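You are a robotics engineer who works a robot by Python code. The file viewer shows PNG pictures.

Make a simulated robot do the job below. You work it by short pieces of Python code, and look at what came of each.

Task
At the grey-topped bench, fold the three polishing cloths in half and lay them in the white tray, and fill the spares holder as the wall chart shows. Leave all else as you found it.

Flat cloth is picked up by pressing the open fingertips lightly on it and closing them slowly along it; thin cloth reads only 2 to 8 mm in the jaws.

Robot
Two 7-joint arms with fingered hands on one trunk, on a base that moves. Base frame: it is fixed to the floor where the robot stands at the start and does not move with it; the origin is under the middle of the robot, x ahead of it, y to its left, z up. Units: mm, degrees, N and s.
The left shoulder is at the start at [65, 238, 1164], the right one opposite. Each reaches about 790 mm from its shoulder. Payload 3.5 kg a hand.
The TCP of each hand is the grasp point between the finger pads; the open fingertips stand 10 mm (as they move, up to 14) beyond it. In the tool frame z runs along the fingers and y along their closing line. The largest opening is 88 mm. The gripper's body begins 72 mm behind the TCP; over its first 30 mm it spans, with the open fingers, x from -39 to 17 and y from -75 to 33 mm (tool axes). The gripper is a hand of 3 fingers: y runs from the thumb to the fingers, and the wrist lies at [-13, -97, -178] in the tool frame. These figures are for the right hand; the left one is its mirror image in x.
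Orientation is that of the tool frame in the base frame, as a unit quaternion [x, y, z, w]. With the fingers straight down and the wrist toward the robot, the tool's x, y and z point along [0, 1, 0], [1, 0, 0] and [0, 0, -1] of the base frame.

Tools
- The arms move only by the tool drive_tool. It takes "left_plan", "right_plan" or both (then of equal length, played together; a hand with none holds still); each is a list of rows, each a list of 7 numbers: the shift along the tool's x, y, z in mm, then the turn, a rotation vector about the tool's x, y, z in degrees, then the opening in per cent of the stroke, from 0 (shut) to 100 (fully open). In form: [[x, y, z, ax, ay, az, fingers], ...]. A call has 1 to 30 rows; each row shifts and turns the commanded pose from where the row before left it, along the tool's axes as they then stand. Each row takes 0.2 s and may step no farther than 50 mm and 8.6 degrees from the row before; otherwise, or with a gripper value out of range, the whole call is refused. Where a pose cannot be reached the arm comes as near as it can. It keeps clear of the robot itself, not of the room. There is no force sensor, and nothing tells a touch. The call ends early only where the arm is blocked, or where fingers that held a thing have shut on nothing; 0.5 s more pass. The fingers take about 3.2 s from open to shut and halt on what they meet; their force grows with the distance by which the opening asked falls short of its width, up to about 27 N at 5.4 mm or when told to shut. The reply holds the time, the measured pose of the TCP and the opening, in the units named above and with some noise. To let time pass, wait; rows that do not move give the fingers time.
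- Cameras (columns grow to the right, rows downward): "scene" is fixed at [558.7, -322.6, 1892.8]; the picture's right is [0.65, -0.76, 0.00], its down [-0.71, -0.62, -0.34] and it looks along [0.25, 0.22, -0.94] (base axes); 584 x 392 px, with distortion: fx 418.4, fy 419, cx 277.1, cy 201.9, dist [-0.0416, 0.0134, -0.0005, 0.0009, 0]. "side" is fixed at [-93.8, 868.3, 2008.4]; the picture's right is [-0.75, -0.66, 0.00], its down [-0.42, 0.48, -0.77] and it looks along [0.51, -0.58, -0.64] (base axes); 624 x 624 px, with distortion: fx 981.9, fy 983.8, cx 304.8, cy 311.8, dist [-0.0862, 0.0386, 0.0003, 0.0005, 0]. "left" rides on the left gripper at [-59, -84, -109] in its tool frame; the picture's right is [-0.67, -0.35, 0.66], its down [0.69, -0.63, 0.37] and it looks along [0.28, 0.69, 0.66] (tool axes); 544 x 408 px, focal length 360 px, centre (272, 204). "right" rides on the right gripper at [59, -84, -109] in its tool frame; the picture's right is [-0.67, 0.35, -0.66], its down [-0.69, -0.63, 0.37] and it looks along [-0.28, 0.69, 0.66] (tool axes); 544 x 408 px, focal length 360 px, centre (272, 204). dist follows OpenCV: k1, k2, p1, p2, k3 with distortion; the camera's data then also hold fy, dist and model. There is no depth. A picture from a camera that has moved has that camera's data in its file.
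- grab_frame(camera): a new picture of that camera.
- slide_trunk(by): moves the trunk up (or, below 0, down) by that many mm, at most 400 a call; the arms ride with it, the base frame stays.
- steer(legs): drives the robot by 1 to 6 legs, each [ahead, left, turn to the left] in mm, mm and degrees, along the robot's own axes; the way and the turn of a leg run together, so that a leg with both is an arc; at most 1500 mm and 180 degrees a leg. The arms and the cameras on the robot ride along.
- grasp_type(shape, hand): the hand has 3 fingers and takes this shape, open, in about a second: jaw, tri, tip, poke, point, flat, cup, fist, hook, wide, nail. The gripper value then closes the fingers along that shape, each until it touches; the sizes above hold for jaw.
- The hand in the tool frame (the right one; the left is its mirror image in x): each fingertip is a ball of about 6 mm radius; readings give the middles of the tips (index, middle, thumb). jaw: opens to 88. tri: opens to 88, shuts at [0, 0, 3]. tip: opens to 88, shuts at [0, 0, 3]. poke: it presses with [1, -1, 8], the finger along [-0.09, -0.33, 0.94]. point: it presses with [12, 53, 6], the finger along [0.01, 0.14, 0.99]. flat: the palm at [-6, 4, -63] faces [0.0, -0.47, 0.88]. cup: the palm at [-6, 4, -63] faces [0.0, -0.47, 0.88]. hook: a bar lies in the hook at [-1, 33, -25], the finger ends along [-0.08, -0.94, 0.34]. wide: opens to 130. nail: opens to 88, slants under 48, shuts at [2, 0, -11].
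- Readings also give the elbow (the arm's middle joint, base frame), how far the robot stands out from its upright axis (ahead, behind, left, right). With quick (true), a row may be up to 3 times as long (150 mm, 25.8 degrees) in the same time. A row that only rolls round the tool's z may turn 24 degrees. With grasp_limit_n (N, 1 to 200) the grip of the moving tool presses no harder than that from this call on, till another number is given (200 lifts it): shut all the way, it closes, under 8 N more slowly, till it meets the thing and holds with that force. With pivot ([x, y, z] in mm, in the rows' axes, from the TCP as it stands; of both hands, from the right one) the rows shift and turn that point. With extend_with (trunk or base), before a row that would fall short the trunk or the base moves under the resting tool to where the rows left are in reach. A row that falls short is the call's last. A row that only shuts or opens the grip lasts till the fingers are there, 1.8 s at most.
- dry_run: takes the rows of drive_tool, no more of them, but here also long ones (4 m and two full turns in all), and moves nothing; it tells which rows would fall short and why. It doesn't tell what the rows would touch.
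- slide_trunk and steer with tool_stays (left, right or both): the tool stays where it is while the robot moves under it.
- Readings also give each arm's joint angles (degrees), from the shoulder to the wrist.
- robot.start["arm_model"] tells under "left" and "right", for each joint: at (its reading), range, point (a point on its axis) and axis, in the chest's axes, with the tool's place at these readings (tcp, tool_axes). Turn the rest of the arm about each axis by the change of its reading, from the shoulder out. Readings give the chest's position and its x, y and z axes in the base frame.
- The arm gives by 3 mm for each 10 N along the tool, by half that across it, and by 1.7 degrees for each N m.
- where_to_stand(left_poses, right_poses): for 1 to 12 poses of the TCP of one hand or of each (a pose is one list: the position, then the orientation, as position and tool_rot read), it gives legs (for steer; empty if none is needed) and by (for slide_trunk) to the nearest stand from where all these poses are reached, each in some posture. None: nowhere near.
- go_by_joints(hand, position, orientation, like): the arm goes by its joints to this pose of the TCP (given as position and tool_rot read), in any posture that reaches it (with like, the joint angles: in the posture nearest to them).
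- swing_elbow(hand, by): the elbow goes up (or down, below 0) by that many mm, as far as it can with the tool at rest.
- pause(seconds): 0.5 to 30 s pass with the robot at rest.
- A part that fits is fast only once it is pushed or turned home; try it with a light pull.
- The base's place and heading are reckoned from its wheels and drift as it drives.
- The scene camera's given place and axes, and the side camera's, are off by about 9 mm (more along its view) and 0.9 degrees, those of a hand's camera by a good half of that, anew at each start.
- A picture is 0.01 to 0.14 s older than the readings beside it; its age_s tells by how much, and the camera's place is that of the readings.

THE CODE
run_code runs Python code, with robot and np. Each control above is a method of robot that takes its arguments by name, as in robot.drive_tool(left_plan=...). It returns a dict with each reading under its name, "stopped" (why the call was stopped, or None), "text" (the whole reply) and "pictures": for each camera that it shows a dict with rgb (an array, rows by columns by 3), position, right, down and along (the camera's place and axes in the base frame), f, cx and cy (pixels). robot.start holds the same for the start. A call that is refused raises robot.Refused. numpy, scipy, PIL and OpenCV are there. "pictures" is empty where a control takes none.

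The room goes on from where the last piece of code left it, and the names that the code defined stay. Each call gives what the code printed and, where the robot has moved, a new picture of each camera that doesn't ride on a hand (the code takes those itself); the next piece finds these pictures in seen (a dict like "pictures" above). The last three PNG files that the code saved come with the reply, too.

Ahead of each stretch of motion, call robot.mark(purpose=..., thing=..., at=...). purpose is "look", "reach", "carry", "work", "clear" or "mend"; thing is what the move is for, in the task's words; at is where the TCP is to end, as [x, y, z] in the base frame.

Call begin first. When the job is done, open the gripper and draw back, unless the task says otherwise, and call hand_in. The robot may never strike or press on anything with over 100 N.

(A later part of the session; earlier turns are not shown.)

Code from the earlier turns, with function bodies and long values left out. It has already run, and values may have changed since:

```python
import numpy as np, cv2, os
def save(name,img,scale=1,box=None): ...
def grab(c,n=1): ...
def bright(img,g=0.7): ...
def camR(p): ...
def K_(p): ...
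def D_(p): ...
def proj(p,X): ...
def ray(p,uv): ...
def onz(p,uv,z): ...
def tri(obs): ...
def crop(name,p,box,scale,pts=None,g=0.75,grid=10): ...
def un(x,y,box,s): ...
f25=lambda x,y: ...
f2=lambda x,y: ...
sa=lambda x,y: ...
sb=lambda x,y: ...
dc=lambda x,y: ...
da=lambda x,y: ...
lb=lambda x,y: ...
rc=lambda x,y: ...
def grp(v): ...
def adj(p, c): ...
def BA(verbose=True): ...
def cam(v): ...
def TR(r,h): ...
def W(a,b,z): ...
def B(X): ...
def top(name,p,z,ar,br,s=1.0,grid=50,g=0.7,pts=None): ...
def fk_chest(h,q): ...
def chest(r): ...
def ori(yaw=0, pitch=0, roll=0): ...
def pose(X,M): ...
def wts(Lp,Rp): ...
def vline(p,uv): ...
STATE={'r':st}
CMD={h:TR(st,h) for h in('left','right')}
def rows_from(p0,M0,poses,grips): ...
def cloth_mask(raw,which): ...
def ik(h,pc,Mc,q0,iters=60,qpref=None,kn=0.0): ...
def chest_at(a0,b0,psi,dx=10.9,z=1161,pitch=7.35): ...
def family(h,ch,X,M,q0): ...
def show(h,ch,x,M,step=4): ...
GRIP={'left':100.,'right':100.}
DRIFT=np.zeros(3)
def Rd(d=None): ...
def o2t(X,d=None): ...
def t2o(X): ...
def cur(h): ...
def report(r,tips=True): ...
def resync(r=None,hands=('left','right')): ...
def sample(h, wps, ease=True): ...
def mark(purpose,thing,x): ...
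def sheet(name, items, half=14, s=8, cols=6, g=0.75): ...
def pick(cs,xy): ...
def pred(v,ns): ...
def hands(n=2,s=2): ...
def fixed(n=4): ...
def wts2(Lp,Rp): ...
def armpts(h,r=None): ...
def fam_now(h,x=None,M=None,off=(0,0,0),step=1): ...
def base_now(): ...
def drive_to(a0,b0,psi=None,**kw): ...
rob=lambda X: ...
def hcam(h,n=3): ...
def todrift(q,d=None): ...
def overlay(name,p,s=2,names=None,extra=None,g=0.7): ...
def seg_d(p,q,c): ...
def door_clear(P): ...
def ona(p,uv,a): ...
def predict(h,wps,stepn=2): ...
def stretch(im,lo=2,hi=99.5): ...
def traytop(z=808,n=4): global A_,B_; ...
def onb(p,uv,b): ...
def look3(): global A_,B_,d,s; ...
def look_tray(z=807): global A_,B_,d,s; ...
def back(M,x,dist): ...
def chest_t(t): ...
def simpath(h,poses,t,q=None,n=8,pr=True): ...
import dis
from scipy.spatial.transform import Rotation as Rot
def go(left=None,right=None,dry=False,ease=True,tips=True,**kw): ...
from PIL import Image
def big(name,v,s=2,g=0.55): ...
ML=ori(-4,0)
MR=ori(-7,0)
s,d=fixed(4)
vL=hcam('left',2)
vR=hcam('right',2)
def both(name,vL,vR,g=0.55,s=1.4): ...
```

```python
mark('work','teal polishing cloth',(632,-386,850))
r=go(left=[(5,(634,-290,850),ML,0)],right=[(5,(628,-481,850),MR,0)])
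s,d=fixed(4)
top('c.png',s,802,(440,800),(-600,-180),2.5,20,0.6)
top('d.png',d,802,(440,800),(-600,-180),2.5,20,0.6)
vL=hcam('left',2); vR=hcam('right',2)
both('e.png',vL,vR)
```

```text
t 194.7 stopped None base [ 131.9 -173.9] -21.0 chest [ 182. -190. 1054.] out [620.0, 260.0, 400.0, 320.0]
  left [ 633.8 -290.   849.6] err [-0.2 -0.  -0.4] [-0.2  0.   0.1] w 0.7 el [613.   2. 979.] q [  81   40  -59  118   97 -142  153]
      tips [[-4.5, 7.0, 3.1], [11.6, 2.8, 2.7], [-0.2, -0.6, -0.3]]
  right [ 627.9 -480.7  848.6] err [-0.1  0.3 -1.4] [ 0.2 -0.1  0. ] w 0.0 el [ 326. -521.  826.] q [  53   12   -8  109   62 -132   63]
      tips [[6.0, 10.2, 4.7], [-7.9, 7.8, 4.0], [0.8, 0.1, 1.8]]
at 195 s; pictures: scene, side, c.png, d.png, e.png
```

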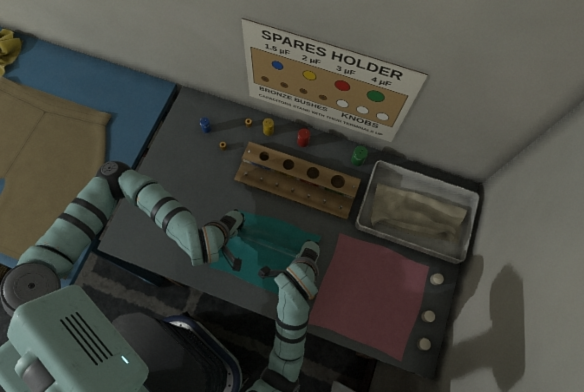

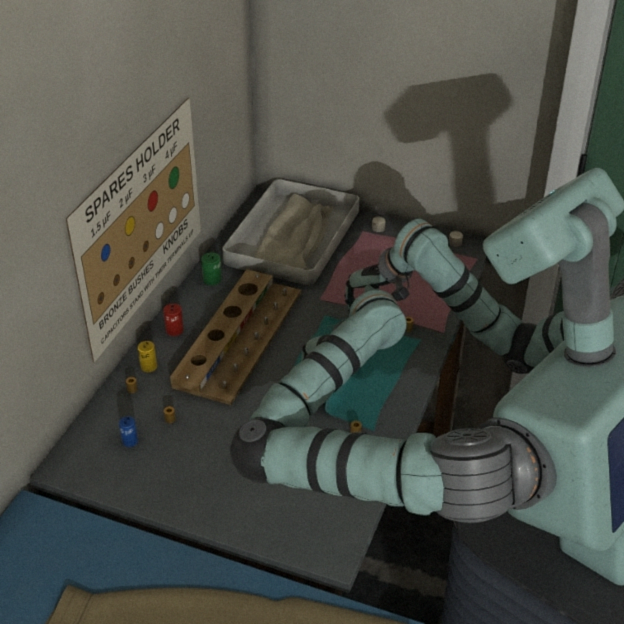

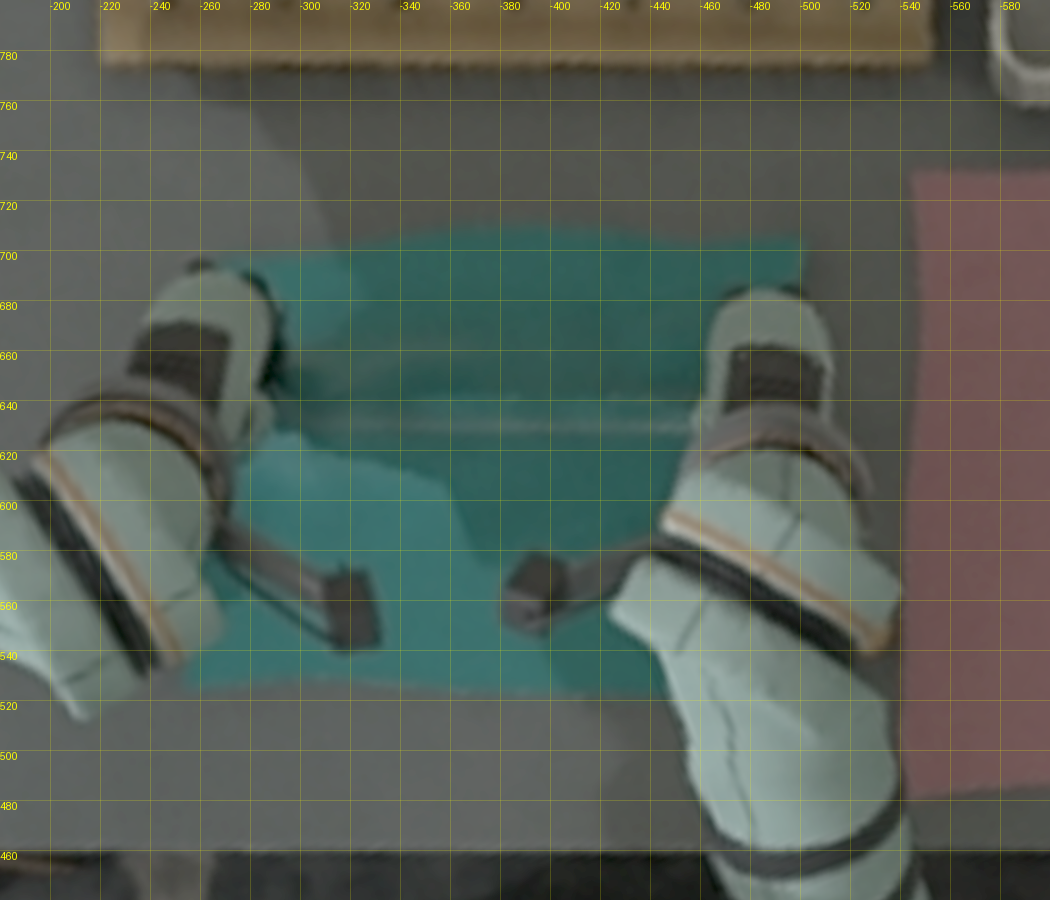

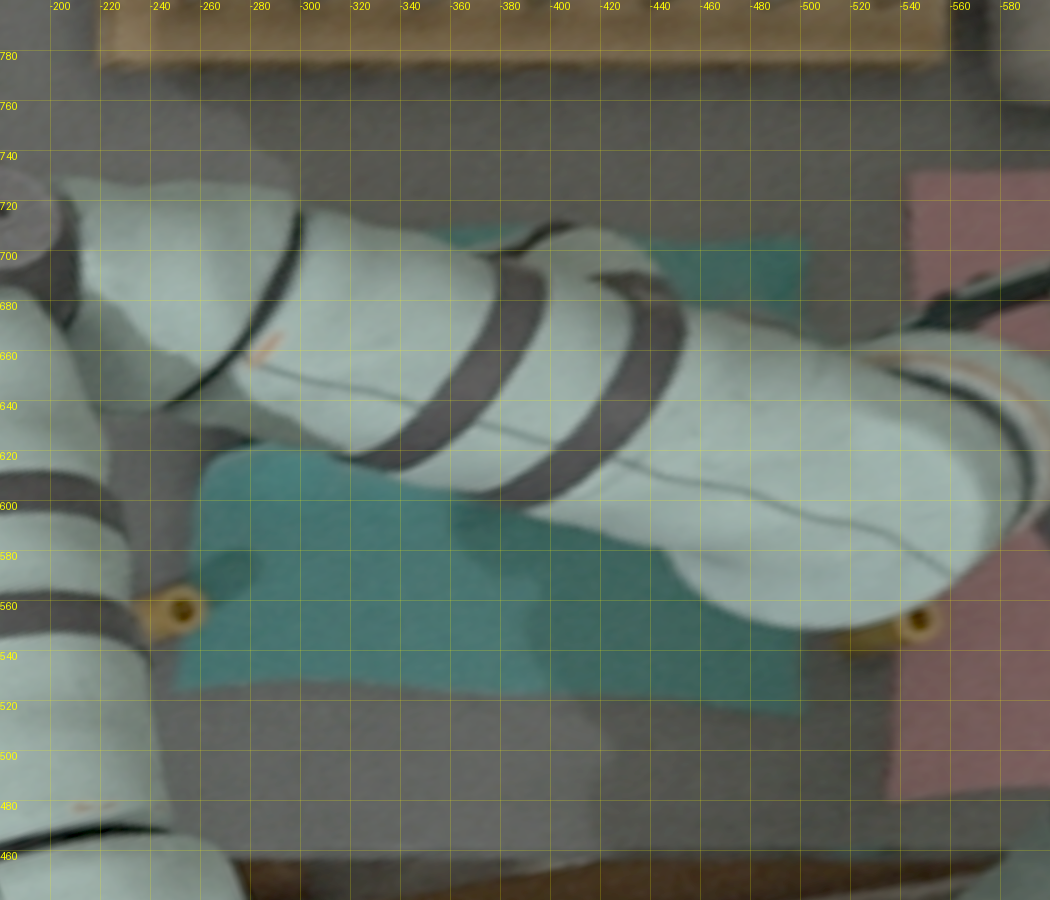

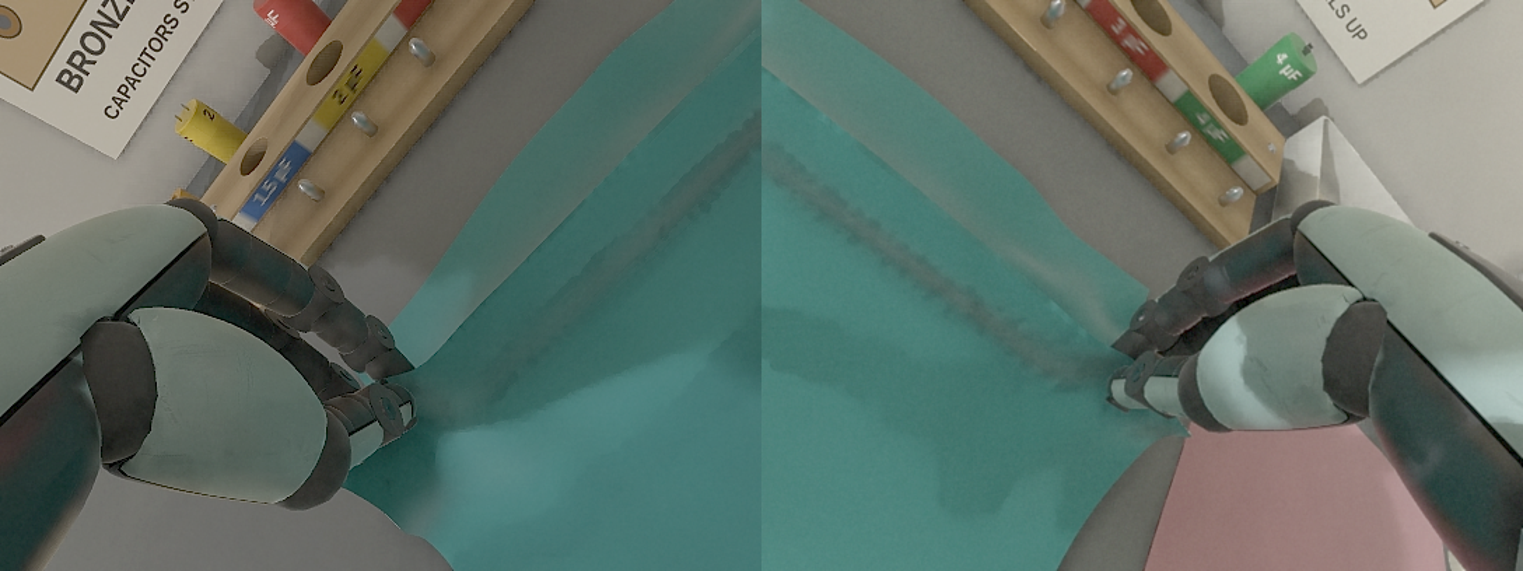

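```python
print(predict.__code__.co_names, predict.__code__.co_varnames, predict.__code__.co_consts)
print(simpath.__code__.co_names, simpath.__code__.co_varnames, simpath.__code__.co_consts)
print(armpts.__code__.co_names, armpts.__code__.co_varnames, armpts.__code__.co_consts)
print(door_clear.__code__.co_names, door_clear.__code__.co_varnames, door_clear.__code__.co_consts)
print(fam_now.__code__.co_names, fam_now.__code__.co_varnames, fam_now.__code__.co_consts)
wl=[(7,(632,-292,960),ori(-6,12),0),(16,(818,-437,1015),ori(-12,25),0)]
wr=[(7,(630,-481,960),ori(-12,12),0),(16,(818,-626,1015),ori(-22,25),0)]
print(predict('left',wl,4)); print(predict('right',wr,4))
go(left=wl,right=wr,dry=True)
print(np.round(armpts('right')))
```

```text
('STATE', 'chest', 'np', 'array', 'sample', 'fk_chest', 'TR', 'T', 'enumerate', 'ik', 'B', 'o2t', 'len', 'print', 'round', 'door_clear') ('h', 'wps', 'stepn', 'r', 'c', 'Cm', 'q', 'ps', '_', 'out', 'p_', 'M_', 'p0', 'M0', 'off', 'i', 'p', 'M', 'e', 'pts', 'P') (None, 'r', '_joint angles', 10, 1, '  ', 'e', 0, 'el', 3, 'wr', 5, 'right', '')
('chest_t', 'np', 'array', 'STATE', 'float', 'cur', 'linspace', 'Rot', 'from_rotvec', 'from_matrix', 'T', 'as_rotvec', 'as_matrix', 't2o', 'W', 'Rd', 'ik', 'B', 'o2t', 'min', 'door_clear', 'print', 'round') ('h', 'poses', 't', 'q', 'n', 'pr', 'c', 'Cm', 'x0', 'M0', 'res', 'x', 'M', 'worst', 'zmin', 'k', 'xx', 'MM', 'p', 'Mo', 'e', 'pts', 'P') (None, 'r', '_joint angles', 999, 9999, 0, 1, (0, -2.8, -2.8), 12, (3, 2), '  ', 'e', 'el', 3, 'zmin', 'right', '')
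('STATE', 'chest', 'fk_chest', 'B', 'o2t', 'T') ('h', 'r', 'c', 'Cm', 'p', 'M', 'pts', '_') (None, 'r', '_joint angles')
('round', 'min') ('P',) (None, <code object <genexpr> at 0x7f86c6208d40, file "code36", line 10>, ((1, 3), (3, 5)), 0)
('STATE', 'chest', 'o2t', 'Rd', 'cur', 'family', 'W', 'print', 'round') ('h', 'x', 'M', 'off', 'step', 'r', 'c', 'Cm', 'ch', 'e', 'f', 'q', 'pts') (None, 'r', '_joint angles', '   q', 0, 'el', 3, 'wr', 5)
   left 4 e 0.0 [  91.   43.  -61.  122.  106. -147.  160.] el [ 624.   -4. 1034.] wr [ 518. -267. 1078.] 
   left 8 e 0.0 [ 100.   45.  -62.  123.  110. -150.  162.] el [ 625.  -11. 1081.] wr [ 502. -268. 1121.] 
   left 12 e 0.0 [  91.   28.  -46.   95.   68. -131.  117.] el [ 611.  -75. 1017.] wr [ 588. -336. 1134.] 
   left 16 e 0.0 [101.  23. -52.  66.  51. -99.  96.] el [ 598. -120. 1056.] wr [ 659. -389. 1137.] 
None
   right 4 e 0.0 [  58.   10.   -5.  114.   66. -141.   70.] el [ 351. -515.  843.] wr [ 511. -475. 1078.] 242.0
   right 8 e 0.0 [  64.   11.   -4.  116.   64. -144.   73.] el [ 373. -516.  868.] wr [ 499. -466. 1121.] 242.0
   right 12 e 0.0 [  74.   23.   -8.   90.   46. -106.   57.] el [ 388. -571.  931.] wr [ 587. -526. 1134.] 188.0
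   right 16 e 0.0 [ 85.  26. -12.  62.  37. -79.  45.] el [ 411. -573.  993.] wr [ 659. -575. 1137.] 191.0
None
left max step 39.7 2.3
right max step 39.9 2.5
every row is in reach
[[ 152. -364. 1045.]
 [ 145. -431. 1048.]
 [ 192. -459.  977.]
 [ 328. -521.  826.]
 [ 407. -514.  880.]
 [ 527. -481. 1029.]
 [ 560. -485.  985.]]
at 195 s; pictures: scene, side
```

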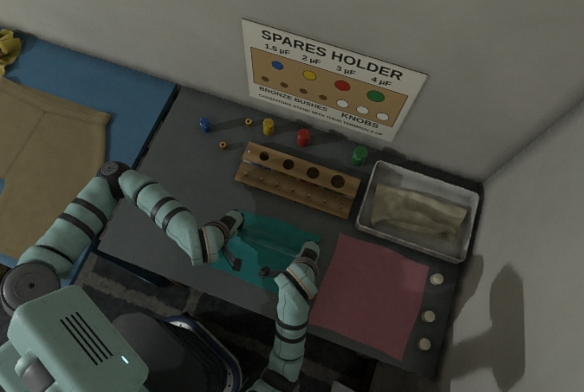

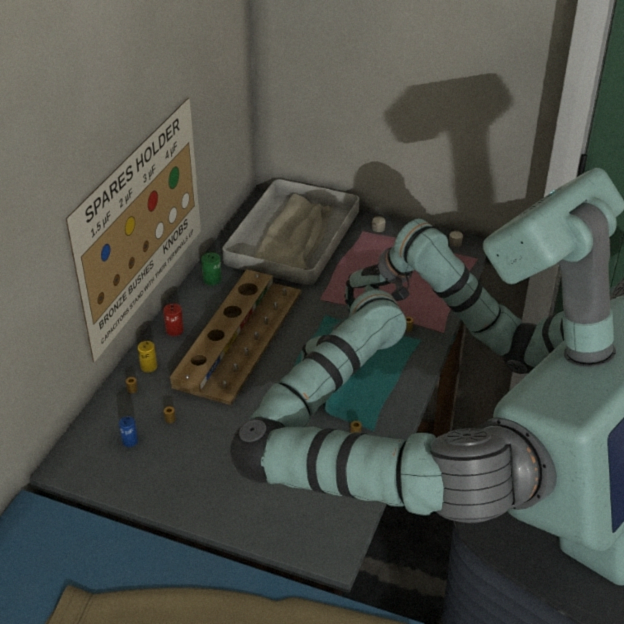

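```python
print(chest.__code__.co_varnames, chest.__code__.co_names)
c,Cm=chest(STATE['r']); print(c,Cm)
q=np.array(STATE['r']['right_joint angles'],float)
o=fk_chest('right',q); print([np.shape(x) for x in o])
print(TR if 'TR' in globals() else None, DRIFT)
p,M=CMD['right']
o2=ik('right',Cm.T@(p-c),Cm.T@M,q); print([np.shape(x) for x in o2], o2[:2])
print(o[0],Cm.T@(p-c)); print(o[1],Cm.T@M)
dis.dis(predict)
```

```text
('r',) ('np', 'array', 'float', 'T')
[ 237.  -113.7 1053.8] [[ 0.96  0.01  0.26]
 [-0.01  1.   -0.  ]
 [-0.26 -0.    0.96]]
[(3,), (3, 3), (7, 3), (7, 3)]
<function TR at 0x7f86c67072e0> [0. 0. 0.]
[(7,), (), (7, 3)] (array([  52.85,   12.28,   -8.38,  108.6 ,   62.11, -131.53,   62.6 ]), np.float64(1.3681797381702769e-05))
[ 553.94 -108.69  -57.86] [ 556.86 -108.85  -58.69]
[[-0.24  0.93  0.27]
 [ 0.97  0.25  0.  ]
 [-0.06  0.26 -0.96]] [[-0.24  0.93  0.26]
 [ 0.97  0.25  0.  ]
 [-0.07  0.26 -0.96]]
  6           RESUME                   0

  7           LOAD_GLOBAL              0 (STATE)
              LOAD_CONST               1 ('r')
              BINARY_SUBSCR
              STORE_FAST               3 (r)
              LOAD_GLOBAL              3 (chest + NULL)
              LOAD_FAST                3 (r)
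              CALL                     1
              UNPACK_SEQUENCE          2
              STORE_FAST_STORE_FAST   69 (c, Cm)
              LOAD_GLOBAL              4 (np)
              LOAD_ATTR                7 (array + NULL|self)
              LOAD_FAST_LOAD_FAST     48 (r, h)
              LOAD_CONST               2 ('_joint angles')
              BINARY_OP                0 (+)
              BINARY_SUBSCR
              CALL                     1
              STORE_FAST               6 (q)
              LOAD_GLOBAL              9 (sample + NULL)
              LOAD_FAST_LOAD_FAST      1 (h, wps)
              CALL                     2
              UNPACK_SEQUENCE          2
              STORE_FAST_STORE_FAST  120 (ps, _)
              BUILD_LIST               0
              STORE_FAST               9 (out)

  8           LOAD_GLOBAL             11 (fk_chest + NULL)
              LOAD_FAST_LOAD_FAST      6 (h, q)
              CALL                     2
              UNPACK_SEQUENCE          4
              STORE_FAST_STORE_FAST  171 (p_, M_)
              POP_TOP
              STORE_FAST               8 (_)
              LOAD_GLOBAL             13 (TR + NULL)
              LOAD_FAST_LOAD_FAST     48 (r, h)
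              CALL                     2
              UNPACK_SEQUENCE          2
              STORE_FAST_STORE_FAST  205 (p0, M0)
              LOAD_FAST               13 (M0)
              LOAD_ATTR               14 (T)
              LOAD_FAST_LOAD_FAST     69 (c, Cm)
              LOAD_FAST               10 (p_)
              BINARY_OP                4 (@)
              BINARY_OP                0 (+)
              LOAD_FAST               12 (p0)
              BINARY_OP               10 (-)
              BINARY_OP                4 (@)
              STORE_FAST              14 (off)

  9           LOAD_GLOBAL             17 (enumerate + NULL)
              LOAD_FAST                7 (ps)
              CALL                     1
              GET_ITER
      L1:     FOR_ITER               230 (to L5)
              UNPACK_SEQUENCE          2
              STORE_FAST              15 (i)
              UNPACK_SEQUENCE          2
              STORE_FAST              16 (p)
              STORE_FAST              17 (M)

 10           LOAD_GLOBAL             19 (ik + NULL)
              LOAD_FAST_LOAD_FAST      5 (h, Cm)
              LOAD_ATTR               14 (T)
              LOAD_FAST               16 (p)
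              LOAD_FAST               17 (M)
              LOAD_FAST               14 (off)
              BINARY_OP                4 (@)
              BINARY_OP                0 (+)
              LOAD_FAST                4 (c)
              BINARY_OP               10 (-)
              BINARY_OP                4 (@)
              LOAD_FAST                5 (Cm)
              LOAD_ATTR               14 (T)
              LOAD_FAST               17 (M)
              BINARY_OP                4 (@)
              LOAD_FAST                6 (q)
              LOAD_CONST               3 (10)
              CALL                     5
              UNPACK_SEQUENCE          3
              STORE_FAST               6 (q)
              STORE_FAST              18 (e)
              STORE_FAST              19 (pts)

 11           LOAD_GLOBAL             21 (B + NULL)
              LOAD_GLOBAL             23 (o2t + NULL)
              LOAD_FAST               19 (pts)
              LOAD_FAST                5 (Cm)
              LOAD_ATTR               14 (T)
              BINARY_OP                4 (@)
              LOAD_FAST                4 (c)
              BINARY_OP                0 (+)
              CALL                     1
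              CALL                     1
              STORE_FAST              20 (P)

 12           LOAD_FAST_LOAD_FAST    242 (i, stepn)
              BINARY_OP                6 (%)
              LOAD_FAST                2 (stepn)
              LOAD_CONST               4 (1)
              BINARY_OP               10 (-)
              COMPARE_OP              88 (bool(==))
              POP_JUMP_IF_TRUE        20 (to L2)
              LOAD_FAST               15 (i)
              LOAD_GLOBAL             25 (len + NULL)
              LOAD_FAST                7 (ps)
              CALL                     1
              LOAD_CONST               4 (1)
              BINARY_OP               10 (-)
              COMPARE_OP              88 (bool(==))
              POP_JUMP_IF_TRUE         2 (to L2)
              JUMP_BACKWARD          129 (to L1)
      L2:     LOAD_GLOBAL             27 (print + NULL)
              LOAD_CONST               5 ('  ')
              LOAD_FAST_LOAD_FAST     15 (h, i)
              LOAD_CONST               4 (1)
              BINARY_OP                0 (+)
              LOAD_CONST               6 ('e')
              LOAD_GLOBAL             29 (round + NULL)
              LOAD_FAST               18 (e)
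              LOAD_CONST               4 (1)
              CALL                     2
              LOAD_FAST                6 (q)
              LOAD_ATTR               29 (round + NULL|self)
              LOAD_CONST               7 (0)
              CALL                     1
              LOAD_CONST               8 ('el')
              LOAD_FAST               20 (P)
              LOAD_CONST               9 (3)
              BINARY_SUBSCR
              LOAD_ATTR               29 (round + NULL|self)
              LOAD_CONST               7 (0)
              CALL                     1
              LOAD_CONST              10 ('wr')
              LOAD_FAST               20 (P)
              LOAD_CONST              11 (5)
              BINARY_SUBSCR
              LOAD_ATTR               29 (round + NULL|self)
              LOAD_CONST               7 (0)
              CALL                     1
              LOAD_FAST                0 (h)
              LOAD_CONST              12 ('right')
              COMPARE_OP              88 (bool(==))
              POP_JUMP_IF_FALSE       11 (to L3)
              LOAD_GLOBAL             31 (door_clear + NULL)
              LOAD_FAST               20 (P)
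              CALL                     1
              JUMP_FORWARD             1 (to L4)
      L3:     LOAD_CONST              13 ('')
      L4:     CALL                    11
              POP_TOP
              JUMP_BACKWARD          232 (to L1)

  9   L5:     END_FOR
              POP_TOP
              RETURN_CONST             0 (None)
at 195 s; pictures: none, as the robot has not moved
```

```python
def base_now():
    x=STATE['r']['robot x, y, heading']; return B(o2t(np.array([x[0],x[1],0.])))[:2]
def simseq(h,stages,n=10,dz=None,q=None):
    r=STATE['r']; c,Cm=chest(r); 
    if q is None: q=np.array(r[h+'_joint angles'],float)
    b0=base_now(); x0,M0=cur(h); bb=b0.copy(); x0=np.array(x0,float)
    for st in stages:
        bs,x,M=st
        bs=bb if bs is None else np.array(bs,float); x=np.array(x,float)
        worst=999; zmin=9999
        for k in np.linspace(0,1,n+1)[1:]:
            bk=bb+(bs-bb)*k; xx=x0+(x-x0)*k
            MM=Rot.from_rotvec(k*Rot.from_matrix(M@M0.T).as_rotvec()).as_matrix()@M0
            cc=c+W(bk[0],bk[1],0)-W(b0[0],b0[1],0)
            p=t2o(W(*xx))
            q,e,pts=ik(h,Cm.T@(p-cc),Cm.T@MM,q,12)
            P=B(o2t(pts@Cm.T+cc))
            worst=min(worst,door_clear(P))
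        print('  ',h,x.round(0),'e',round(float(e),1),q.round(0),'el',P[3].round(0),'wr',P[5].round(0),worst if h=='right' else '')
        bb=bs; x0=x; M0=M
    return q
print(base_now(), cur('left'))
TS=(235,-362)
def stages(b,yaw,roll,x0):
    return [(None,x0,ori(yaw/2,12)),(None,(815,b+188,1015),ori(yaw,25,roll)),(TS,(918,b,1015),ori(yaw,25,roll)),
      (None,(918,b,968),ori(yaw,25,roll)),(None,(883,b,928),ori(yaw,22,roll)),(None,(918,b,902),ori(yaw,22,roll)),(None,(840,b,838),ori(yaw,20,roll)),(None,(815,b,900),ori(yaw,20,roll))]
simseq('left',stages(-626,-14,0,(632,-292,960)))
for y,ro in ((-16,0),(-22,0),(-26,-6)):
    simseq('right',stages(-815,y,ro,(630,-481,960)))
```

```text
[ 131.94 -173.94] (array([ 634., -290.,  850.]), array([[-0.29,  0.96,  0.  ],
       [ 0.96,  0.29,  0.  ],
       [-0.  , -0.  , -1.  ]]))
   left [ 632. -292.  960.] e 0.0 [  98.   45.  -62.  124.  109. -149.  162.] el [ 625.   -7. 1073.] wr [ 503. -263. 1114.] 
   left [ 815. -438. 1015.] e 0.0 [101.  23. -53.  67.  52. -97.  94.] el [ 600. -117. 1056.] wr [ 660. -386. 1135.] 
   left [ 918. -626. 1015.] e 0.0 [101.  23. -53.  67.  52. -97.  94.] el [ 703. -305. 1056.] wr [ 763. -574. 1135.] 
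   left [ 918. -626.  968.] e 0.0 [ 97.  23. -56.  68.  48. -94.  97.] el [ 704. -299. 1031.] wr [ 763. -574. 1088.] 
   left [ 883. -626.  928.] e 0.0 [  92.   22.  -56.   75.   49. -101.  103.] el [ 701. -295. 1005.] wr [ 734. -576. 1057.] 
   left [ 918. -626.  902.] e 0.0 [ 92.  22. -59.  66.  45. -89.  98.] el [ 700. -298. 1004.] wr [ 769. -576. 1031.] 
   left [ 840. -626.  838.] e 0.0 [  83.   19.  -61.   80.   43. -102.  111.] el [ 688. -290.  953.] wr [ 696. -577.  972.] 
   left [ 815. -626.  900.] e 0.0 [  86.   19.  -55.   87.   51. -116.  114.] el [ 690. -298.  968.] wr [ 671. -577. 1034.] 
   right [ 630. -481.  960.] e 0.0 [  62.   11.   -3.  116.   67. -143.   70.] el [ 367. -518.  862.] wr [ 498. -475. 1114.] 237.0
   right [ 815. -627. 1015.] e 0.0 [ 84.  25.  -7.  61.  40. -77.  35.] el [ 410. -572.  987.] wr [ 655. -594. 1135.] 187.0
   right [ 918. -815. 1015.] e 0.0 [ 84.  25.  -7.  61.  40. -77.  35.] el [ 513. -760.  987.] wr [ 758. -782. 1135.] 70.0
   right [ 918. -815.  968.] e 0.0 [ 79.  25.  -8.  63.  38. -72.  34.] el [ 503. -761.  958.] wr [ 758. -782. 1088.] 66.0
   right [ 883. -815.  928.] e 0.0 [ 70.  25.  -7.  73.  40. -78.  37.] el [ 477. -770.  919.] wr [ 729. -784. 1057.] 53.0
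   right [ 918. -815.  902.] e 0.0 [ 75.  23. -10.  60.  36. -67.  33.] el [ 495. -757.  935.] wr [ 764. -784. 1031.] 55.0
   right [ 840. -815.  838.] e 0.0 [ 56.  26.  -8.  83.  37. -74.  38.] el [ 426. -774.  860.] wr [ 691. -785.  972.] 29.0
   right [ 815. -815.  900.] e 0.0 [ 58.  27.  -4.  92.  45. -89.  42.] el [ 429. -785.  871.] wr [ 666. -785. 1034.] 25.0
   right [ 630. -481.  960.] e 0.0 [  62.   10.   -4.  116.   65. -144.   72.] el [ 369. -512.  861.] wr [ 498. -468. 1114.] 237.0
   right [ 815. -627. 1015.] e 0.0 [ 85.  26. -11.  61.  36. -79.  44.] el [ 411. -571.  990.] wr [ 659. -578. 1135.] 187.0
   right [ 918. -815. 1015.] e 0.0 [ 85.  26. -11.  61.  36. -79.  44.] el [ 514. -759.  990.] wr [ 762. -766. 1135.] 71.0
   right [ 918. -815.  968.] e 0.0 [ 80.  25. -12.  63.  33. -75.  45.] el [ 504. -761.  962.] wr [ 762. -766. 1088.] 67.0
   right [ 883. -815.  928.] e 0.0 [ 71.  26. -11.  74.  36. -81.  47.] el [ 479. -771.  923.] wr [ 733. -768. 1057.] 54.0
   right [ 918. -815.  902.] e 0.0 [ 75.  24. -14.  60.  31. -69.  44.] el [ 496. -757.  939.] wr [ 768. -768. 1031.] 55.0
   right [ 840. -815.  838.] e 0.0 [ 57.  27. -12.  83.  33. -77.  48.] el [ 428. -777.  864.] wr [ 695. -770.  972.] 29.0
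   right [ 815. -815.  900.] e 0.0 [ 59.  28.  -8.  93.  41. -91.  51.] el [ 431. -786.  875.] wr [ 670. -770. 1034.] 25.0
   right [ 630. -481.  960.] e 0.0 [  62.    9.   -4.  116.   64. -146.   74.] el [ 370. -508.  861.] wr [ 499. -464. 1114.] 237.0
   right [ 815. -627. 1015.] e 0.0 [ 87.  26. -17.  60.  33. -82.  49.] el [ 416. -567. 1000.] wr [ 669. -556. 1136.] 189.0
   right [ 918. -815. 1015.] e 0.0 [ 87.  26. -17.  60.  33. -82.  49.] el [ 519. -755. 1000.] wr [ 772. -744. 1136.] 74.0
   right [ 918. -815.  968.] e 0.0 [ 82.  26. -19.  62.  30. -78.  50.] el [ 509. -758.  973.] wr [ 772. -744. 1089.] 70.0
   right [ 883. -815.  928.] e 0.0 [ 73.  27. -17.  73.  32. -85.  53.] el [ 485. -771.  933.] wr [ 743. -746. 1057.] 56.0
   right [ 918. -815.  902.] e 0.0 [ 78.  24. -21.  59.  27. -73.  51.] el [ 503. -754.  949.] wr [ 778. -746. 1031.] 57.0
   right [ 840. -815.  838.] e 0.0 [ 59.  28. -19.  83.  29. -82.  56.] el [ 436. -780.  875.] wr [ 704. -747.  973.] 31.0
   right [ 815. -815.  900.] e 0.0 [ 61.  29. -13.  92.  37. -96.  57.] el [ 438. -788.  884.] wr [ 679. -747. 1035.] 28.0
at 195 s; pictures: none, as the robot has not moved
```

```python
from scipy.optimize import least_squares
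def tuck(h,q,q2):
    p,M,_,_=fk_chest(h,q)
    def f(x):
        pp,MM,_,_=fk_chest(h,x)
        return np.r_[(pp-p),5*np.degrees(Rot.from_matrix(MM@M.T).as_rotvec()),5*(x[1]-q2)]
    return least_squares(f,q).x
def simseq(h,stages,n=10,q=None,pr=True):
    r=STATE['r']; c,Cm=chest(r)
    if q is None: q=np.array(r[h+'_joint angles'],float)
    b0=base_now(); x0,M0=cur(h); bb=b0.copy(); x0=np.array(x0,float)
    for st in stages:
        if st[0]=='tuck':
            q=tuck(h,q,st[1]); st=(None,x0,M0)
        bs,x,M=st
        bs=bb if bs is None else np.array(bs,float); x=np.array(x,float)
        worst=999
        for k in np.linspace(0,1,n+1)[1:]:
            bk=bb+(bs-bb)*k; xx=x0+(x-x0)*k
            MM=Rot.from_rotvec(k*Rot.from_matrix(M@M0.T).as_rotvec()).as_matrix()@M0
            cc=c+W(bk[0],bk[1],0)-W(b0[0],b0[1],0)
            q,e,pts=ik(h,Cm.T@(t2o(W(*xx))-cc),Cm.T@MM,q,12)
            P=B(o2t(pts@Cm.T+cc))
            worst=min(worst,door_clear(P))
        if pr: print('  ',h,x.round(0),'e',round(float(e),1),q.round(0),'el',P[3].round(0),'wr',P[5].round(0),worst if h=='right' else '')
        bb=bs; x0=x; M0=M
    return q
print([ (j['range']) for j in robot.start['arm_model']['right']['joints']] if 'joints' in robot.start['arm_model']['right'] else robot.start['arm_model']['right'].keys())
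for TS in ((235,-362),(235,-335)):
  for q2 in (17,12):
    st=stages(-815,-22,0,(630,-481,960)); st[1]=(None,(918-TS[0]+132,-815-TS[1]-174,1015),st[1][2])
    print(TS,q2); simseq('right',st[:2]+[('tuck',q2)]+st[2:])
```

```text
dict_keys(['at', 'range', 'point', 'axis', 'slides', 'tcp', 'tool_axes'])
(235, -362) 17
   right [ 630. -481.  960.] e 0.0 [  62.   10.   -4.  116.   65. -144.   72.] el [ 369. -512.  861.] wr [ 498. -468. 1114.] 237.0
   right [ 815. -627. 1015.] e 0.0 [ 85.  26. -11.  61.  36. -79.  44.] el [ 411. -571.  990.] wr [ 659. -578. 1135.] 187.0
   right [ 815. -627. 1015.] e 0.0 [ 84.  17.   4.  61.  26. -81.  35.] el [ 423. -538.  977.] wr [ 659. -578. 1135.] 228.0
   right [ 918. -815. 1015.] e 0.0 [ 84.  17.   4.  61.  26. -81.  35.] el [ 526. -726.  977.] wr [ 762. -766. 1135.] 89.0
   right [ 918. -815.  968.] e 0.0 [ 79.  16.   3.  63.  24. -76.  35.] el [ 515. -726.  947.] wr [ 762. -766. 1088.] 87.0
   right [ 883. -815.  928.] e 0.0 [ 70.  15.   4.  74.  26. -83.  36.] el [ 493. -727.  905.] wr [ 733. -768. 1057.] 81.0
   right [ 918. -815.  902.] e 0.0 [ 74.  15.   1.  60.  22. -70.  34.] el [ 505. -724.  924.] wr [ 768. -768. 1031.] 81.0
   right [ 840. -815.  838.] e 0.0 [ 56.  14.   2.  83.  25. -79.  35.] el [ 442. -725.  842.] wr [ 695. -770.  972.] 66.0
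   right [ 815. -815.  900.] e 0.0 [ 58.  14.   7.  93.  31. -94.  37.] el [ 452. -725.  852.] wr [ 670. -770. 1034.] 67.0
(235, -362) 12
   right [ 630. -481.  960.] e 0.0 [  62.   10.   -4.  116.   65. -144.   72.] el [ 369. -512.  861.] wr [ 498. -468. 1114.] 237.0
   right [ 815. -627. 1015.] e 0.0 [ 85.  26. -11.  61.  36. -79.  44.] el [ 411. -571.  990.] wr [ 659. -578. 1135.] 187.0
   right [ 815. -627. 1015.] e 0.0 [ 85.  12.  13.  61.  19. -81.  29.] el [ 430. -517.  974.] wr [ 659. -578. 1135.] 250.0
   right [ 918. -815. 1015.] e 0.0 [ 85.  12.  13.  61.  19. -81.  29.] el [ 533. -705.  974.] wr [ 762. -766. 1135.] 101.0
   right [ 918. -815.  968.] e 0.0 [ 79.  11.  12.  63.  18. -76.  29.] el [ 522. -704.  944.] wr [ 762. -766. 1088.] 99.0
   right [ 883. -815.  928.] e 0.0 [ 71.   9.  13.  74.  20. -83.  28.] el [ 502. -700.  901.] wr [ 733. -768. 1057.] 98.0
   right [ 918. -815.  902.] e 0.0 [ 75.  10.  10.  60.  16. -70.  28.] el [ 511. -704.  920.] wr [ 768. -768. 1031.] 97.0
   right [ 840. -815.  838.] e 0.0 [ 57.   7.  11.  83.  20. -79.  26.] el [ 452. -693.  838.] wr [ 695. -770.  972.] 91.0
   right [ 815. -815.  900.] e 0.0 [ 60.   6.  15.  93.  25. -94.  28.] el [ 465. -689.  849.] wr [ 670. -770. 1034.] 92.0
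(235, -335) 17
   right [ 630. -481.  960.] e 0.0 [  62.   10.   -4.  116.   65. -144.   72.] el [ 369. -512.  861.] wr [ 498. -468. 1114.] 237.0
   right [ 815. -654. 1015.] e 0.0 [ 86.  27.  -9.  58.  37. -76.  39.] el [ 409. -578.  997.] wr [ 659. -605. 1135.] 180.0
   right [ 815. -654. 1015.] e 0.0 [ 86.  17.  10.  58.  24. -78.  28.] el [ 424. -539.  984.] wr [ 659. -605. 1135.] 227.0
   right [ 918. -815. 1015.] e 0.0 [ 86.  17.  10.  58.  24. -78.  28.] el [ 527. -700.  983.] wr [ 762. -766. 1135.] 114.0
   right [ 918. -815.  968.] e 0.0 [ 80.  16.   9.  59.  22. -73.  28.] el [ 517. -700.  953.] wr [ 762. -766. 1088.] 112.0
   right [ 883. -815.  928.] e 0.0 [ 72.  14.  10.  71.  25. -80.  29.] el [ 496. -699.  910.] wr [ 733. -768. 1057.] 107.0
   right [ 918. -815.  902.] e 0.0 [ 76.  15.   7.  56.  21. -68.  27.] el [ 508. -698.  931.] wr [ 768. -768. 1031.] 108.0
   right [ 840. -815.  838.] e 0.0 [ 57.  13.   9.  80.  25. -77.  27.] el [ 448. -694.  846.] wr [ 695. -770.  972.] 95.0
   right [ 815. -815.  900.] e 0.0 [ 60.  12.  13.  90.  30. -92.  30.] el [ 458. -694.  855.] wr [ 670. -770. 1034.] 95.0
(235, -335) 12
   right [ 630. -481.  960.] e 0.0 [  62.   10.   -4.  116.   65. -144.   72.] el [ 369. -512.  861.] wr [ 498. -468. 1114.] 237.0
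   right [ 815. -654. 1015.] e 0.0 [ 86.  27.  -9.  58.  37. -76.  39.] el [ 409. -578.  997.] wr [ 659. -605. 1135.] 180.0
   right [ 815. -654. 1015.] e 0.0 [ 87.  12.  20.  58.  17. -78.  22.] el [ 432. -518.  983.] wr [ 659. -605. 1135.] 248.0
   right [ 918. -815. 1015.] e 0.0 [ 87.  12.  20.  58.  17. -78.  22.] el [ 535. -679.  983.] wr [ 762. -766. 1135.] 126.0
   right [ 918. -815.  968.] e 0.0 [ 81.  11.  19.  60.  16. -73.  22.] el [ 525. -678.  952.] wr [ 762. -766. 1088.] 125.0
   right [ 883. -815.  928.] e 0.0 [ 73.   8.  20.  71.  18. -80.  21.] el [ 507. -671.  909.] wr [ 733. -768. 1057.] 125.0
   right [ 918. -815.  902.] e 0.0 [ 77.  10.  17.  56.  14. -67.  21.] el [ 515. -677.  929.] wr [ 768. -768. 1031.] 123.0
   right [ 840. -815.  838.] e 0.0 [ 59.   5.  19.  80.  19. -77.  18.] el [ 461. -661.  845.] wr [ 695. -770.  972.] 122.0
   right [ 815. -815.  900.] e 0.0 [ 62.   4.  23.  90.  24. -92.  20.] el [ 474. -656.  857.] wr [ 670. -770. 1034.] 123.0
at 195 s; pictures: none, as the robot has not moved
```

```python
mark('carry','teal polishing cloth',(918,-720,1000))
r=robot.slide_trunk(by=60); report(r); g=dict(GRIP); resync(); GRIP.update(g); print(GRIP)
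TS=(238,-338)
def stages(b,yaw,roll,x0,TS):
    return [(None,x0,ori(yaw/2,12)),(None,(918-TS[0]+132,b-TS[1]-174,1010),ori(yaw,25,roll)),(TS,(918,b,1010),ori(yaw,25,roll)),
      (None,(918,b,968),ori(yaw,25,roll)),(None,(883,b,928),ori(yaw,22,roll)),(None,(918,b,902),ori(yaw,22,roll)),(None,(840,b,838),ori(yaw,20,roll)),(None,(815,b,900),ori(yaw,20,roll))]
simseq('left',stages(-626,-16,0,(650,-300,990),TS))
st=stages(-815,-18,0,(648,-489,990),TS)
simseq('right',st); simseq('right',st[:2]+[('tuck',18)]+st[2:])
```

```text
t 196.0 stopped None base [ 131.9 -173.9] -21.0 chest [ 157. -180. 1121.] out [620.0, 260.0, 400.0, 310.0]
  left [ 633.3 -290.3  908.6] err [-0.7 -0.3 58.6] [ 0.1 -0.1  0.1] w 0.0 el [ 599.    7. 1133.] q [  93   44  -80  112   89 -112  144]
      tips [[-4.5, 7.0, 3.1], [12.6, 3.5, 2.4], [-0.2, -0.6, -0.3]]
  right [ 628.1 -481.3  907.7] err [ 0.1 -0.3 57.7] [-0.1 -0.1  0. ] w 0.0 el [ 309. -514.  904.] q [  49   11   -9  102   57 -123   56]
      tips [[6.0, 10.2, 4.7], [-7.9, 7.8, 4.0], [0.8, 0.1, 1.8]]
{'left': 0.0, 'right': 0.0}
   left [ 650. -300.  990.] e 0.0 [ 100.   46.  -78.  115.   88. -117.  143.] el [ 597.    6. 1173.] wr [ 521. -269. 1144.] 
   left [ 812. -462. 1010.] e 0.0 [102.  17. -77.  51.  55. -73.  97.] el [ 559. -136. 1140.] wr [ 659. -405. 1130.] 
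   left [ 918. -626. 1010.] e 0.0 [102.  17. -77.  51.  55. -73.  97.] el [ 665. -300. 1140.] wr [ 765. -569. 1130.] 
   left [ 918. -626.  968.] e 0.0 [ 99.  16. -80.  50.  51. -70. 100.] el [ 664. -302. 1119.] wr [ 765. -569. 1088.] 
   left [ 883. -626.  928.] e 0.0 [ 95.  16. -80.  57.  51. -76. 106.] el [ 665. -296. 1101.] wr [ 736. -571. 1057.] 
   left [ 918. -626.  902.] e 0.0 [ 94.  11. -82.  41.  48. -63.  98.] el [ 651. -316. 1087.] wr [ 771. -571. 1031.] 
   left [ 840. -626.  838.] e 0.0 [ 88.  12. -84.  58.  45. -77. 115.] el [ 653. -300. 1053.] wr [ 697. -572.  972.] 
   left [ 815. -626.  900.] e 0.0 [ 92.  16. -79.  71.  52. -90. 118.] el [ 666. -289. 1081.] wr [ 672. -572. 1034.] 
   right [ 648. -489.  990.] e 0.0 [  55.   13.   -7.  106.   54. -120.   57.] el [ 331. -523.  928.] wr [ 516. -481. 1144.] 235.0
   right [ 812. -651. 1010.] e 0.0 [ 78.  23. -10.  47.  35. -59.  28.] el [ 383. -560. 1050.] wr [ 653. -613. 1130.] 193.0
   right [ 918. -815. 1010.] e 0.0 [ 78.  23. -10.  47.  35. -59.  28.] el [ 489. -724. 1050.] wr [ 759. -777. 1130.] 89.0
   right [ 918. -815.  968.] e 0.0 [ 75.  22. -11.  46.  33. -53.  27.] el [ 483. -722. 1031.] wr [ 759. -777. 1088.] 89.0
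   right [ 883. -815.  928.] e 0.0 [ 65.  23. -10.  58.  34. -60.  30.] el [ 455. -734.  988.] wr [ 730. -779. 1057.] 71.0
   right [ 918. -815.  902.] e 0.0 [ 74.  20. -13.  35.  32. -44.  23.] el [ 486. -711. 1024.] wr [ 765. -779. 1031.] 73.0
   right [ 840. -815.  838.] e 0.0 [ 53.  24. -12.  65.  31. -55.  31.] el [ 410. -736.  934.] wr [ 692. -780.  972.] 47.0
   right [ 815. -815.  900.] e 0.0 [ 51.  26.  -8.  79.  37. -70.  35.] el [ 399. -750.  935.] wr [ 667. -780. 1034.] 30.0
   right [ 648. -489.  990.] e 0.0 [  55.   13.   -7.  106.   54. -120.   57.] el [ 331. -523.  928.] wr [ 516. -481. 1144.] 235.0
   right [ 812. -651. 1010.] e 0.0 [ 78.  23. -10.  47.  35. -59.  28.] el [ 383. -560. 1050.] wr [ 653. -613. 1130.] 193.0
   right [ 812. -651. 1010.] e 0.0 [ 78.  18.   3.  47.  27. -60.  21.] el [ 389. -541. 1042.] wr [ 653. -613. 1130.] 215.0
   right [ 918. -815. 1010.] e 0.0 [ 78.  18.   3.  47.  27. -60.  22.] el [ 495. -705. 1042.] wr [ 759. -777. 1130.] 102.0
   right [ 918. -815.  968.] e 0.0 [ 74.  17.   1.  46.  26. -55.  20.] el [ 489. -704. 1023.] wr [ 759. -777. 1088.] 101.0
   right [ 883. -815.  928.] e 0.0 [ 65.  17.   2.  58.  27. -62.  22.] el [ 464. -708.  977.] wr [ 730. -779. 1057.] 91.0
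   right [ 918. -815.  902.] e 0.0 [ 74.  16.  -1.  35.  24. -45.  17.] el [ 490. -698. 1018.] wr [ 765. -779. 1031.] 92.0
   right [ 840. -815.  838.] e 0.0 [ 52.  16.   1.  65.  26. -57.  21.] el [ 419. -706.  921.] wr [ 692. -780.  972.] 74.0
   right [ 815. -815.  900.] e 0.0 [ 51.  17.   4.  79.  32. -74.  25.] el [ 413. -711.  918.] wr [ 667. -780. 1034.] 67.0
at 196 s; pictures: scene, side
```

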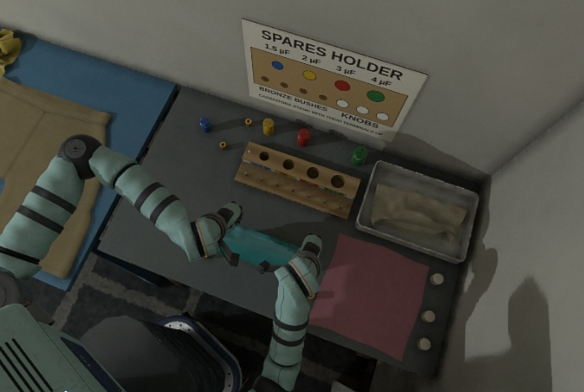

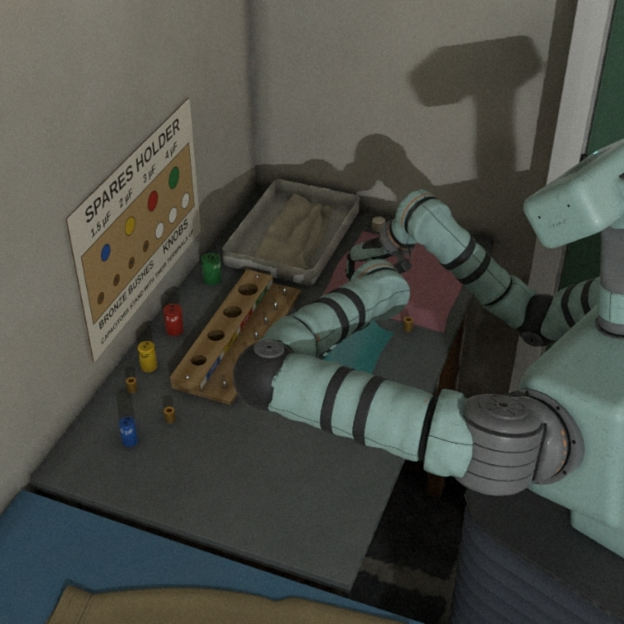

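```python
TS=(238,-350)
MLt=ori(-14,27); MRt=ori(-18,27)
xl=(918-TS[0]+132,-626-TS[1]-174,1012); xr=(918-TS[0]+132,-816-TS[1]-174,1012)
wl=[(5,(645,-296,995),ori(-8,10),0),(15,xl,MLt,0)]
wr=[(5,(642,-486,995),ori(-10,10),0),(15,xr,MRt,0)]
r=go(left=wl,right=wr)
P=armpts('right'); print(P.round(0), door_clear(P+np.array([TS[0]-132,TS[1]+174,0])))
```

```text
t 200.8 stopped None base [ 131.9 -173.9] -21.0 chest [ 158. -181. 1120.] out [830.0, 260.0, 300.0, 350.0]
  left [ 811.  -451.5 1013.1] err [-1.  -1.5  1.1] [ 0.1  0.2 -0.2] w 0.0 el [ 566. -121. 1144.] q [102  21 -78  58  54 -78 104]
      tips [[-4.5, 7.0, 3.1], [10.4, 2.4, 3.0], [-0.1, -1.4, 1.1]]
  right [ 811.1 -641.2 1013. ] err [-0.9 -1.2  1. ] [ 0.   0.1 -0.1] w 0.0 el [ 376. -564. 1037.] q [ 75  24 -12  54  34 -61  33]
      tips [[5.7, 9.0, 4.0], [-8.4, 6.9, 2.8], [0.6, -0.2, 3.4]]
[[ 129. -355. 1114.]
 [ 126. -422. 1125.]
 [ 196. -467. 1091.]
 [ 377. -565. 1036.]
 [ 469. -588. 1051.]
 [ 646. -600. 1131.]
 [ 693. -615. 1106.]] 74.0
at 201 s; pictures: scene, side
```

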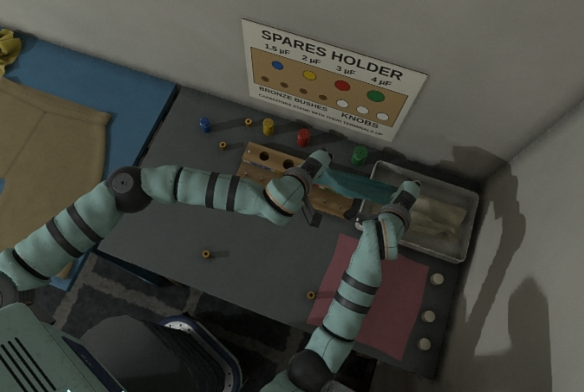

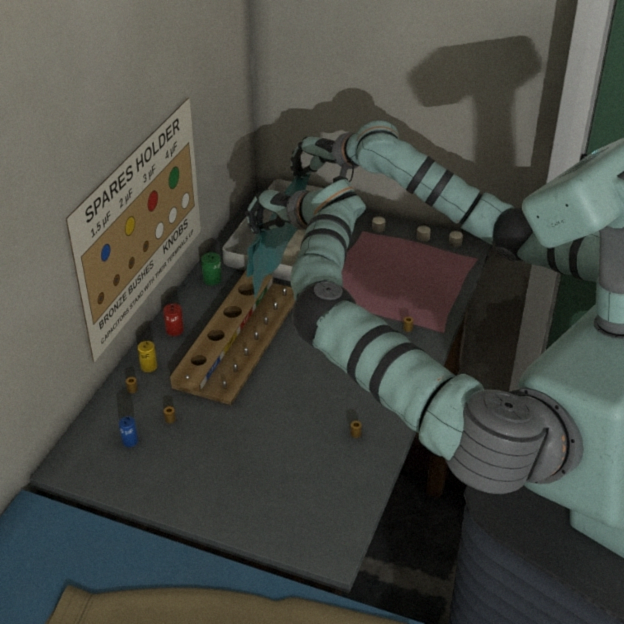

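```python
q=np.array(STATE['r']['right_joint angles'],float); c,Cm=chest(STATE['r'])
for q2 in (24,20,17,14,11,8):
    qq=tuck('right',q,q2); P=B(o2t(fk_chest('right',qq)[2]@Cm.T+c)); print(q2,qq.round(0),P[3].round(1))
st=stages(-816,-18,0,(0,0,0),TS)[2:]
simseq('right',[('tuck',14)]+st)
```

```text
24 [ 75.  24. -12.  54.  34. -61.  33.] [ 376.7 -565.6 1036.1]
20 [ 75.  20.  -4.  54.  29. -62.  28.] [ 381.7 -551.1 1028.6]
17 [ 75.  17.   2.  54.  26. -63.  25.] [ 385.6 -539.8 1024.6]
14 [ 75.  14.   8.  54.  22. -63.  21.] [ 389.7 -528.  1022.1]
11 [ 76.  11.  15.  54.  19. -63.  17.] [ 393.9 -515.8 1021. ]
8 [ 77.   8.  21.  54.  15. -63.  13.] [ 398.2 -503.2 1021.6]
   right [ 812. -640. 1012.] e 0.0 [ 76.  14.   8.  52.  22. -62.  20.] el [ 391. -528. 1025.] wr [ 649. -600. 1127.] 228.0
   right [ 918. -816. 1010.] e 0.0 [ 77.  14.   8.  50.  23. -63.  20.] el [ 500. -704. 1032.] wr [ 759. -778. 1130.] 100.0
   right [ 918. -816.  968.] e 0.0 [ 73.  14.   7.  49.  21. -57.  19.] el [ 492. -703. 1013.] wr [ 759. -778. 1088.] 99.0
   right [ 883. -816.  928.] e 0.0 [ 64.  12.   8.  60.  23. -64.  20.] el [ 468. -702.  968.] wr [ 730. -780. 1057.] 93.0
   right [ 918. -816.  902.] e 0.0 [ 72.  13.   5.  40.  19. -48.  17.] el [ 490. -700. 1006.] wr [ 765. -780. 1031.] 93.0
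   right [ 840. -816.  838.] e 0.0 [ 52.  11.   6.  67.  23. -59.  18.] el [ 424. -697.  912.] wr [ 692. -781.  972.] 81.0
   right [ 815. -816.  900.] e 0.0 [ 51.  11.  10.  81.  28. -76.  21.] el [ 421. -698.  910.] wr [ 667. -781. 1034.] 80.0
at 201 s; pictures: none, as the robot has not moved
```

```python
def rs():
    g=dict(GRIP); resync(); GRIP.update(g)
r=robot.swing_elbow(hand='right',by=-13); report(r); rs()
P=armpts('right'); cl=door_clear(P+np.array([TS[0]-132,TS[1]+174,0])); print(cl)
if cl>=80:
    r=drive_to(TS[0],TS[1]); rs()
    print(door_clear(armpts('right')), cur('left')[0], cur('right')[0], GRIP)
    vL=hcam('left',2); vR=hcam('right',2); both('e.png',vL,vR)
    s,d=fixed(4)
    crop('c.png',s,(330,110,520,290),5); crop('d.png',d,(190,90,400,310),4)
```

```text
t 202.2 stopped None base [ 131.9 -173.9] -21.0 chest [ 158. -181. 1120.] out [830.0, 260.0, 300.0, 320.0]
  left [ 811.5 -451.1 1012.7] err [-0.5 -1.1  0.7] [ 0.1  0.2 -0.2] w 0.0 el [ 566. -120. 1144.] q [102  21 -78  58  54 -78 104]
      tips [[-4.5, 7.0, 3.1], [10.4, 2.4, 3.0], [-0.1, -1.4, 1.1]]
  right [ 811.5 -640.5 1012.6] err [-0.5 -0.5  0.6] [ 0.1  0.3 -0.1] w 0.0 el [ 381. -546. 1028.] q [ 75  19  -2  54  28 -62  27]
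      tips [[5.7, 9.0, 4.0], [-8.4, 6.9, 2.8], [0.6, -0.2, 3.4]]
87.0
Traceback (most recent call last):
  File "code97", line 6, in <module>
    r=drive_to(TS[0],TS[1]); rs()
  File "code30", line 5, in drive_to
    (a,b),ps=base_now(); psi=ps if psi is None else psi
    ^^^^^
TypeError: cannot unpack non-iterable numpy.float64 object
at 202 s; pictures: scene, side
```

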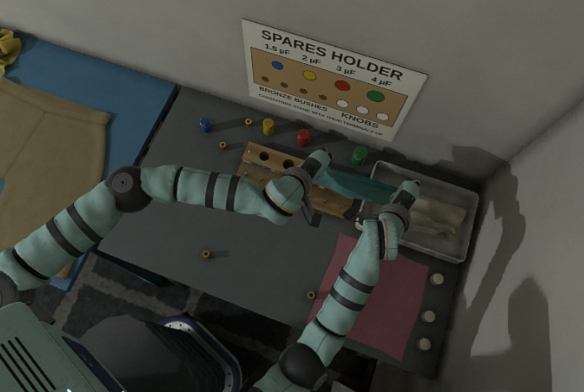

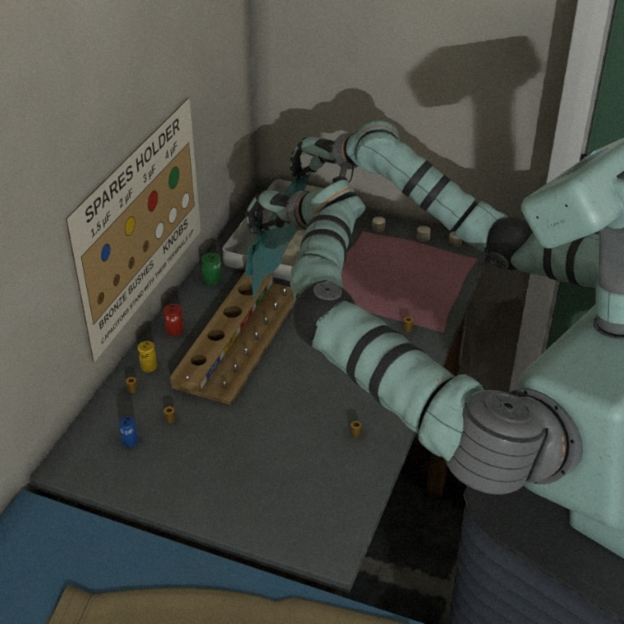

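```python
ang=np.degrees(np.arctan2(*(W(1,0,0)-W(0,0,0))[1::-1])); print(ang)
def base_now():
    x=STATE['r']['robot x, y, heading']; return B(o2t(np.array([x[0],x[1],0.])))[:2], x[2]-ang
def base_ab(): return base_now()[0]
import types
simseq=types.FunctionType(simseq.__code__.replace(co_names=tuple('base_ab' if n=='base_now' else n for n in simseq.__code__.co_names)),globals(),'simseq',simseq.__defaults__)
print(base_now()); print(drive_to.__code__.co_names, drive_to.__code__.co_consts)
assert abs(base_now()[1]+21)<0.3
r=drive_to(TS[0],TS[1]); rs()
print(door_clear(armpts('right')), cur('left')[0], cur('right')[0], GRIP)
vL=hcam('left',2); vR=hcam('right',2); both('e.png',vL,vR)
s,d=fixed(4)
crop('c.png',s,(330,110,520,290),5); crop('d.png',d,(190,90,400,310),4)
```

```text
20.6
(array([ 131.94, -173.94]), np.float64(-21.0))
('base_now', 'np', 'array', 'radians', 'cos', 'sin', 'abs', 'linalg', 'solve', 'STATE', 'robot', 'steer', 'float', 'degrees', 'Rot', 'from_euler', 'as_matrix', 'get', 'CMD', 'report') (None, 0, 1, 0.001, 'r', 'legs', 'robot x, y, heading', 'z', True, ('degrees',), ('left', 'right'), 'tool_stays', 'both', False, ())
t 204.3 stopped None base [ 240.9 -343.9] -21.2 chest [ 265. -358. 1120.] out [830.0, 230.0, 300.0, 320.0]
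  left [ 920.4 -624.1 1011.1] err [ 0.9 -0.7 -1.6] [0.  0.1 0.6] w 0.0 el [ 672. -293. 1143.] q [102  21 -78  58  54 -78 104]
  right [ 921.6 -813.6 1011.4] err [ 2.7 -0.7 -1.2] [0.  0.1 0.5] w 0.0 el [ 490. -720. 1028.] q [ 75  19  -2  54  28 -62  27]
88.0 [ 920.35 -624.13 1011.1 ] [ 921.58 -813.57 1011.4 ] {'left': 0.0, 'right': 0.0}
at 206 s; pictures: scene, side, e.png, c.png, d.png
```

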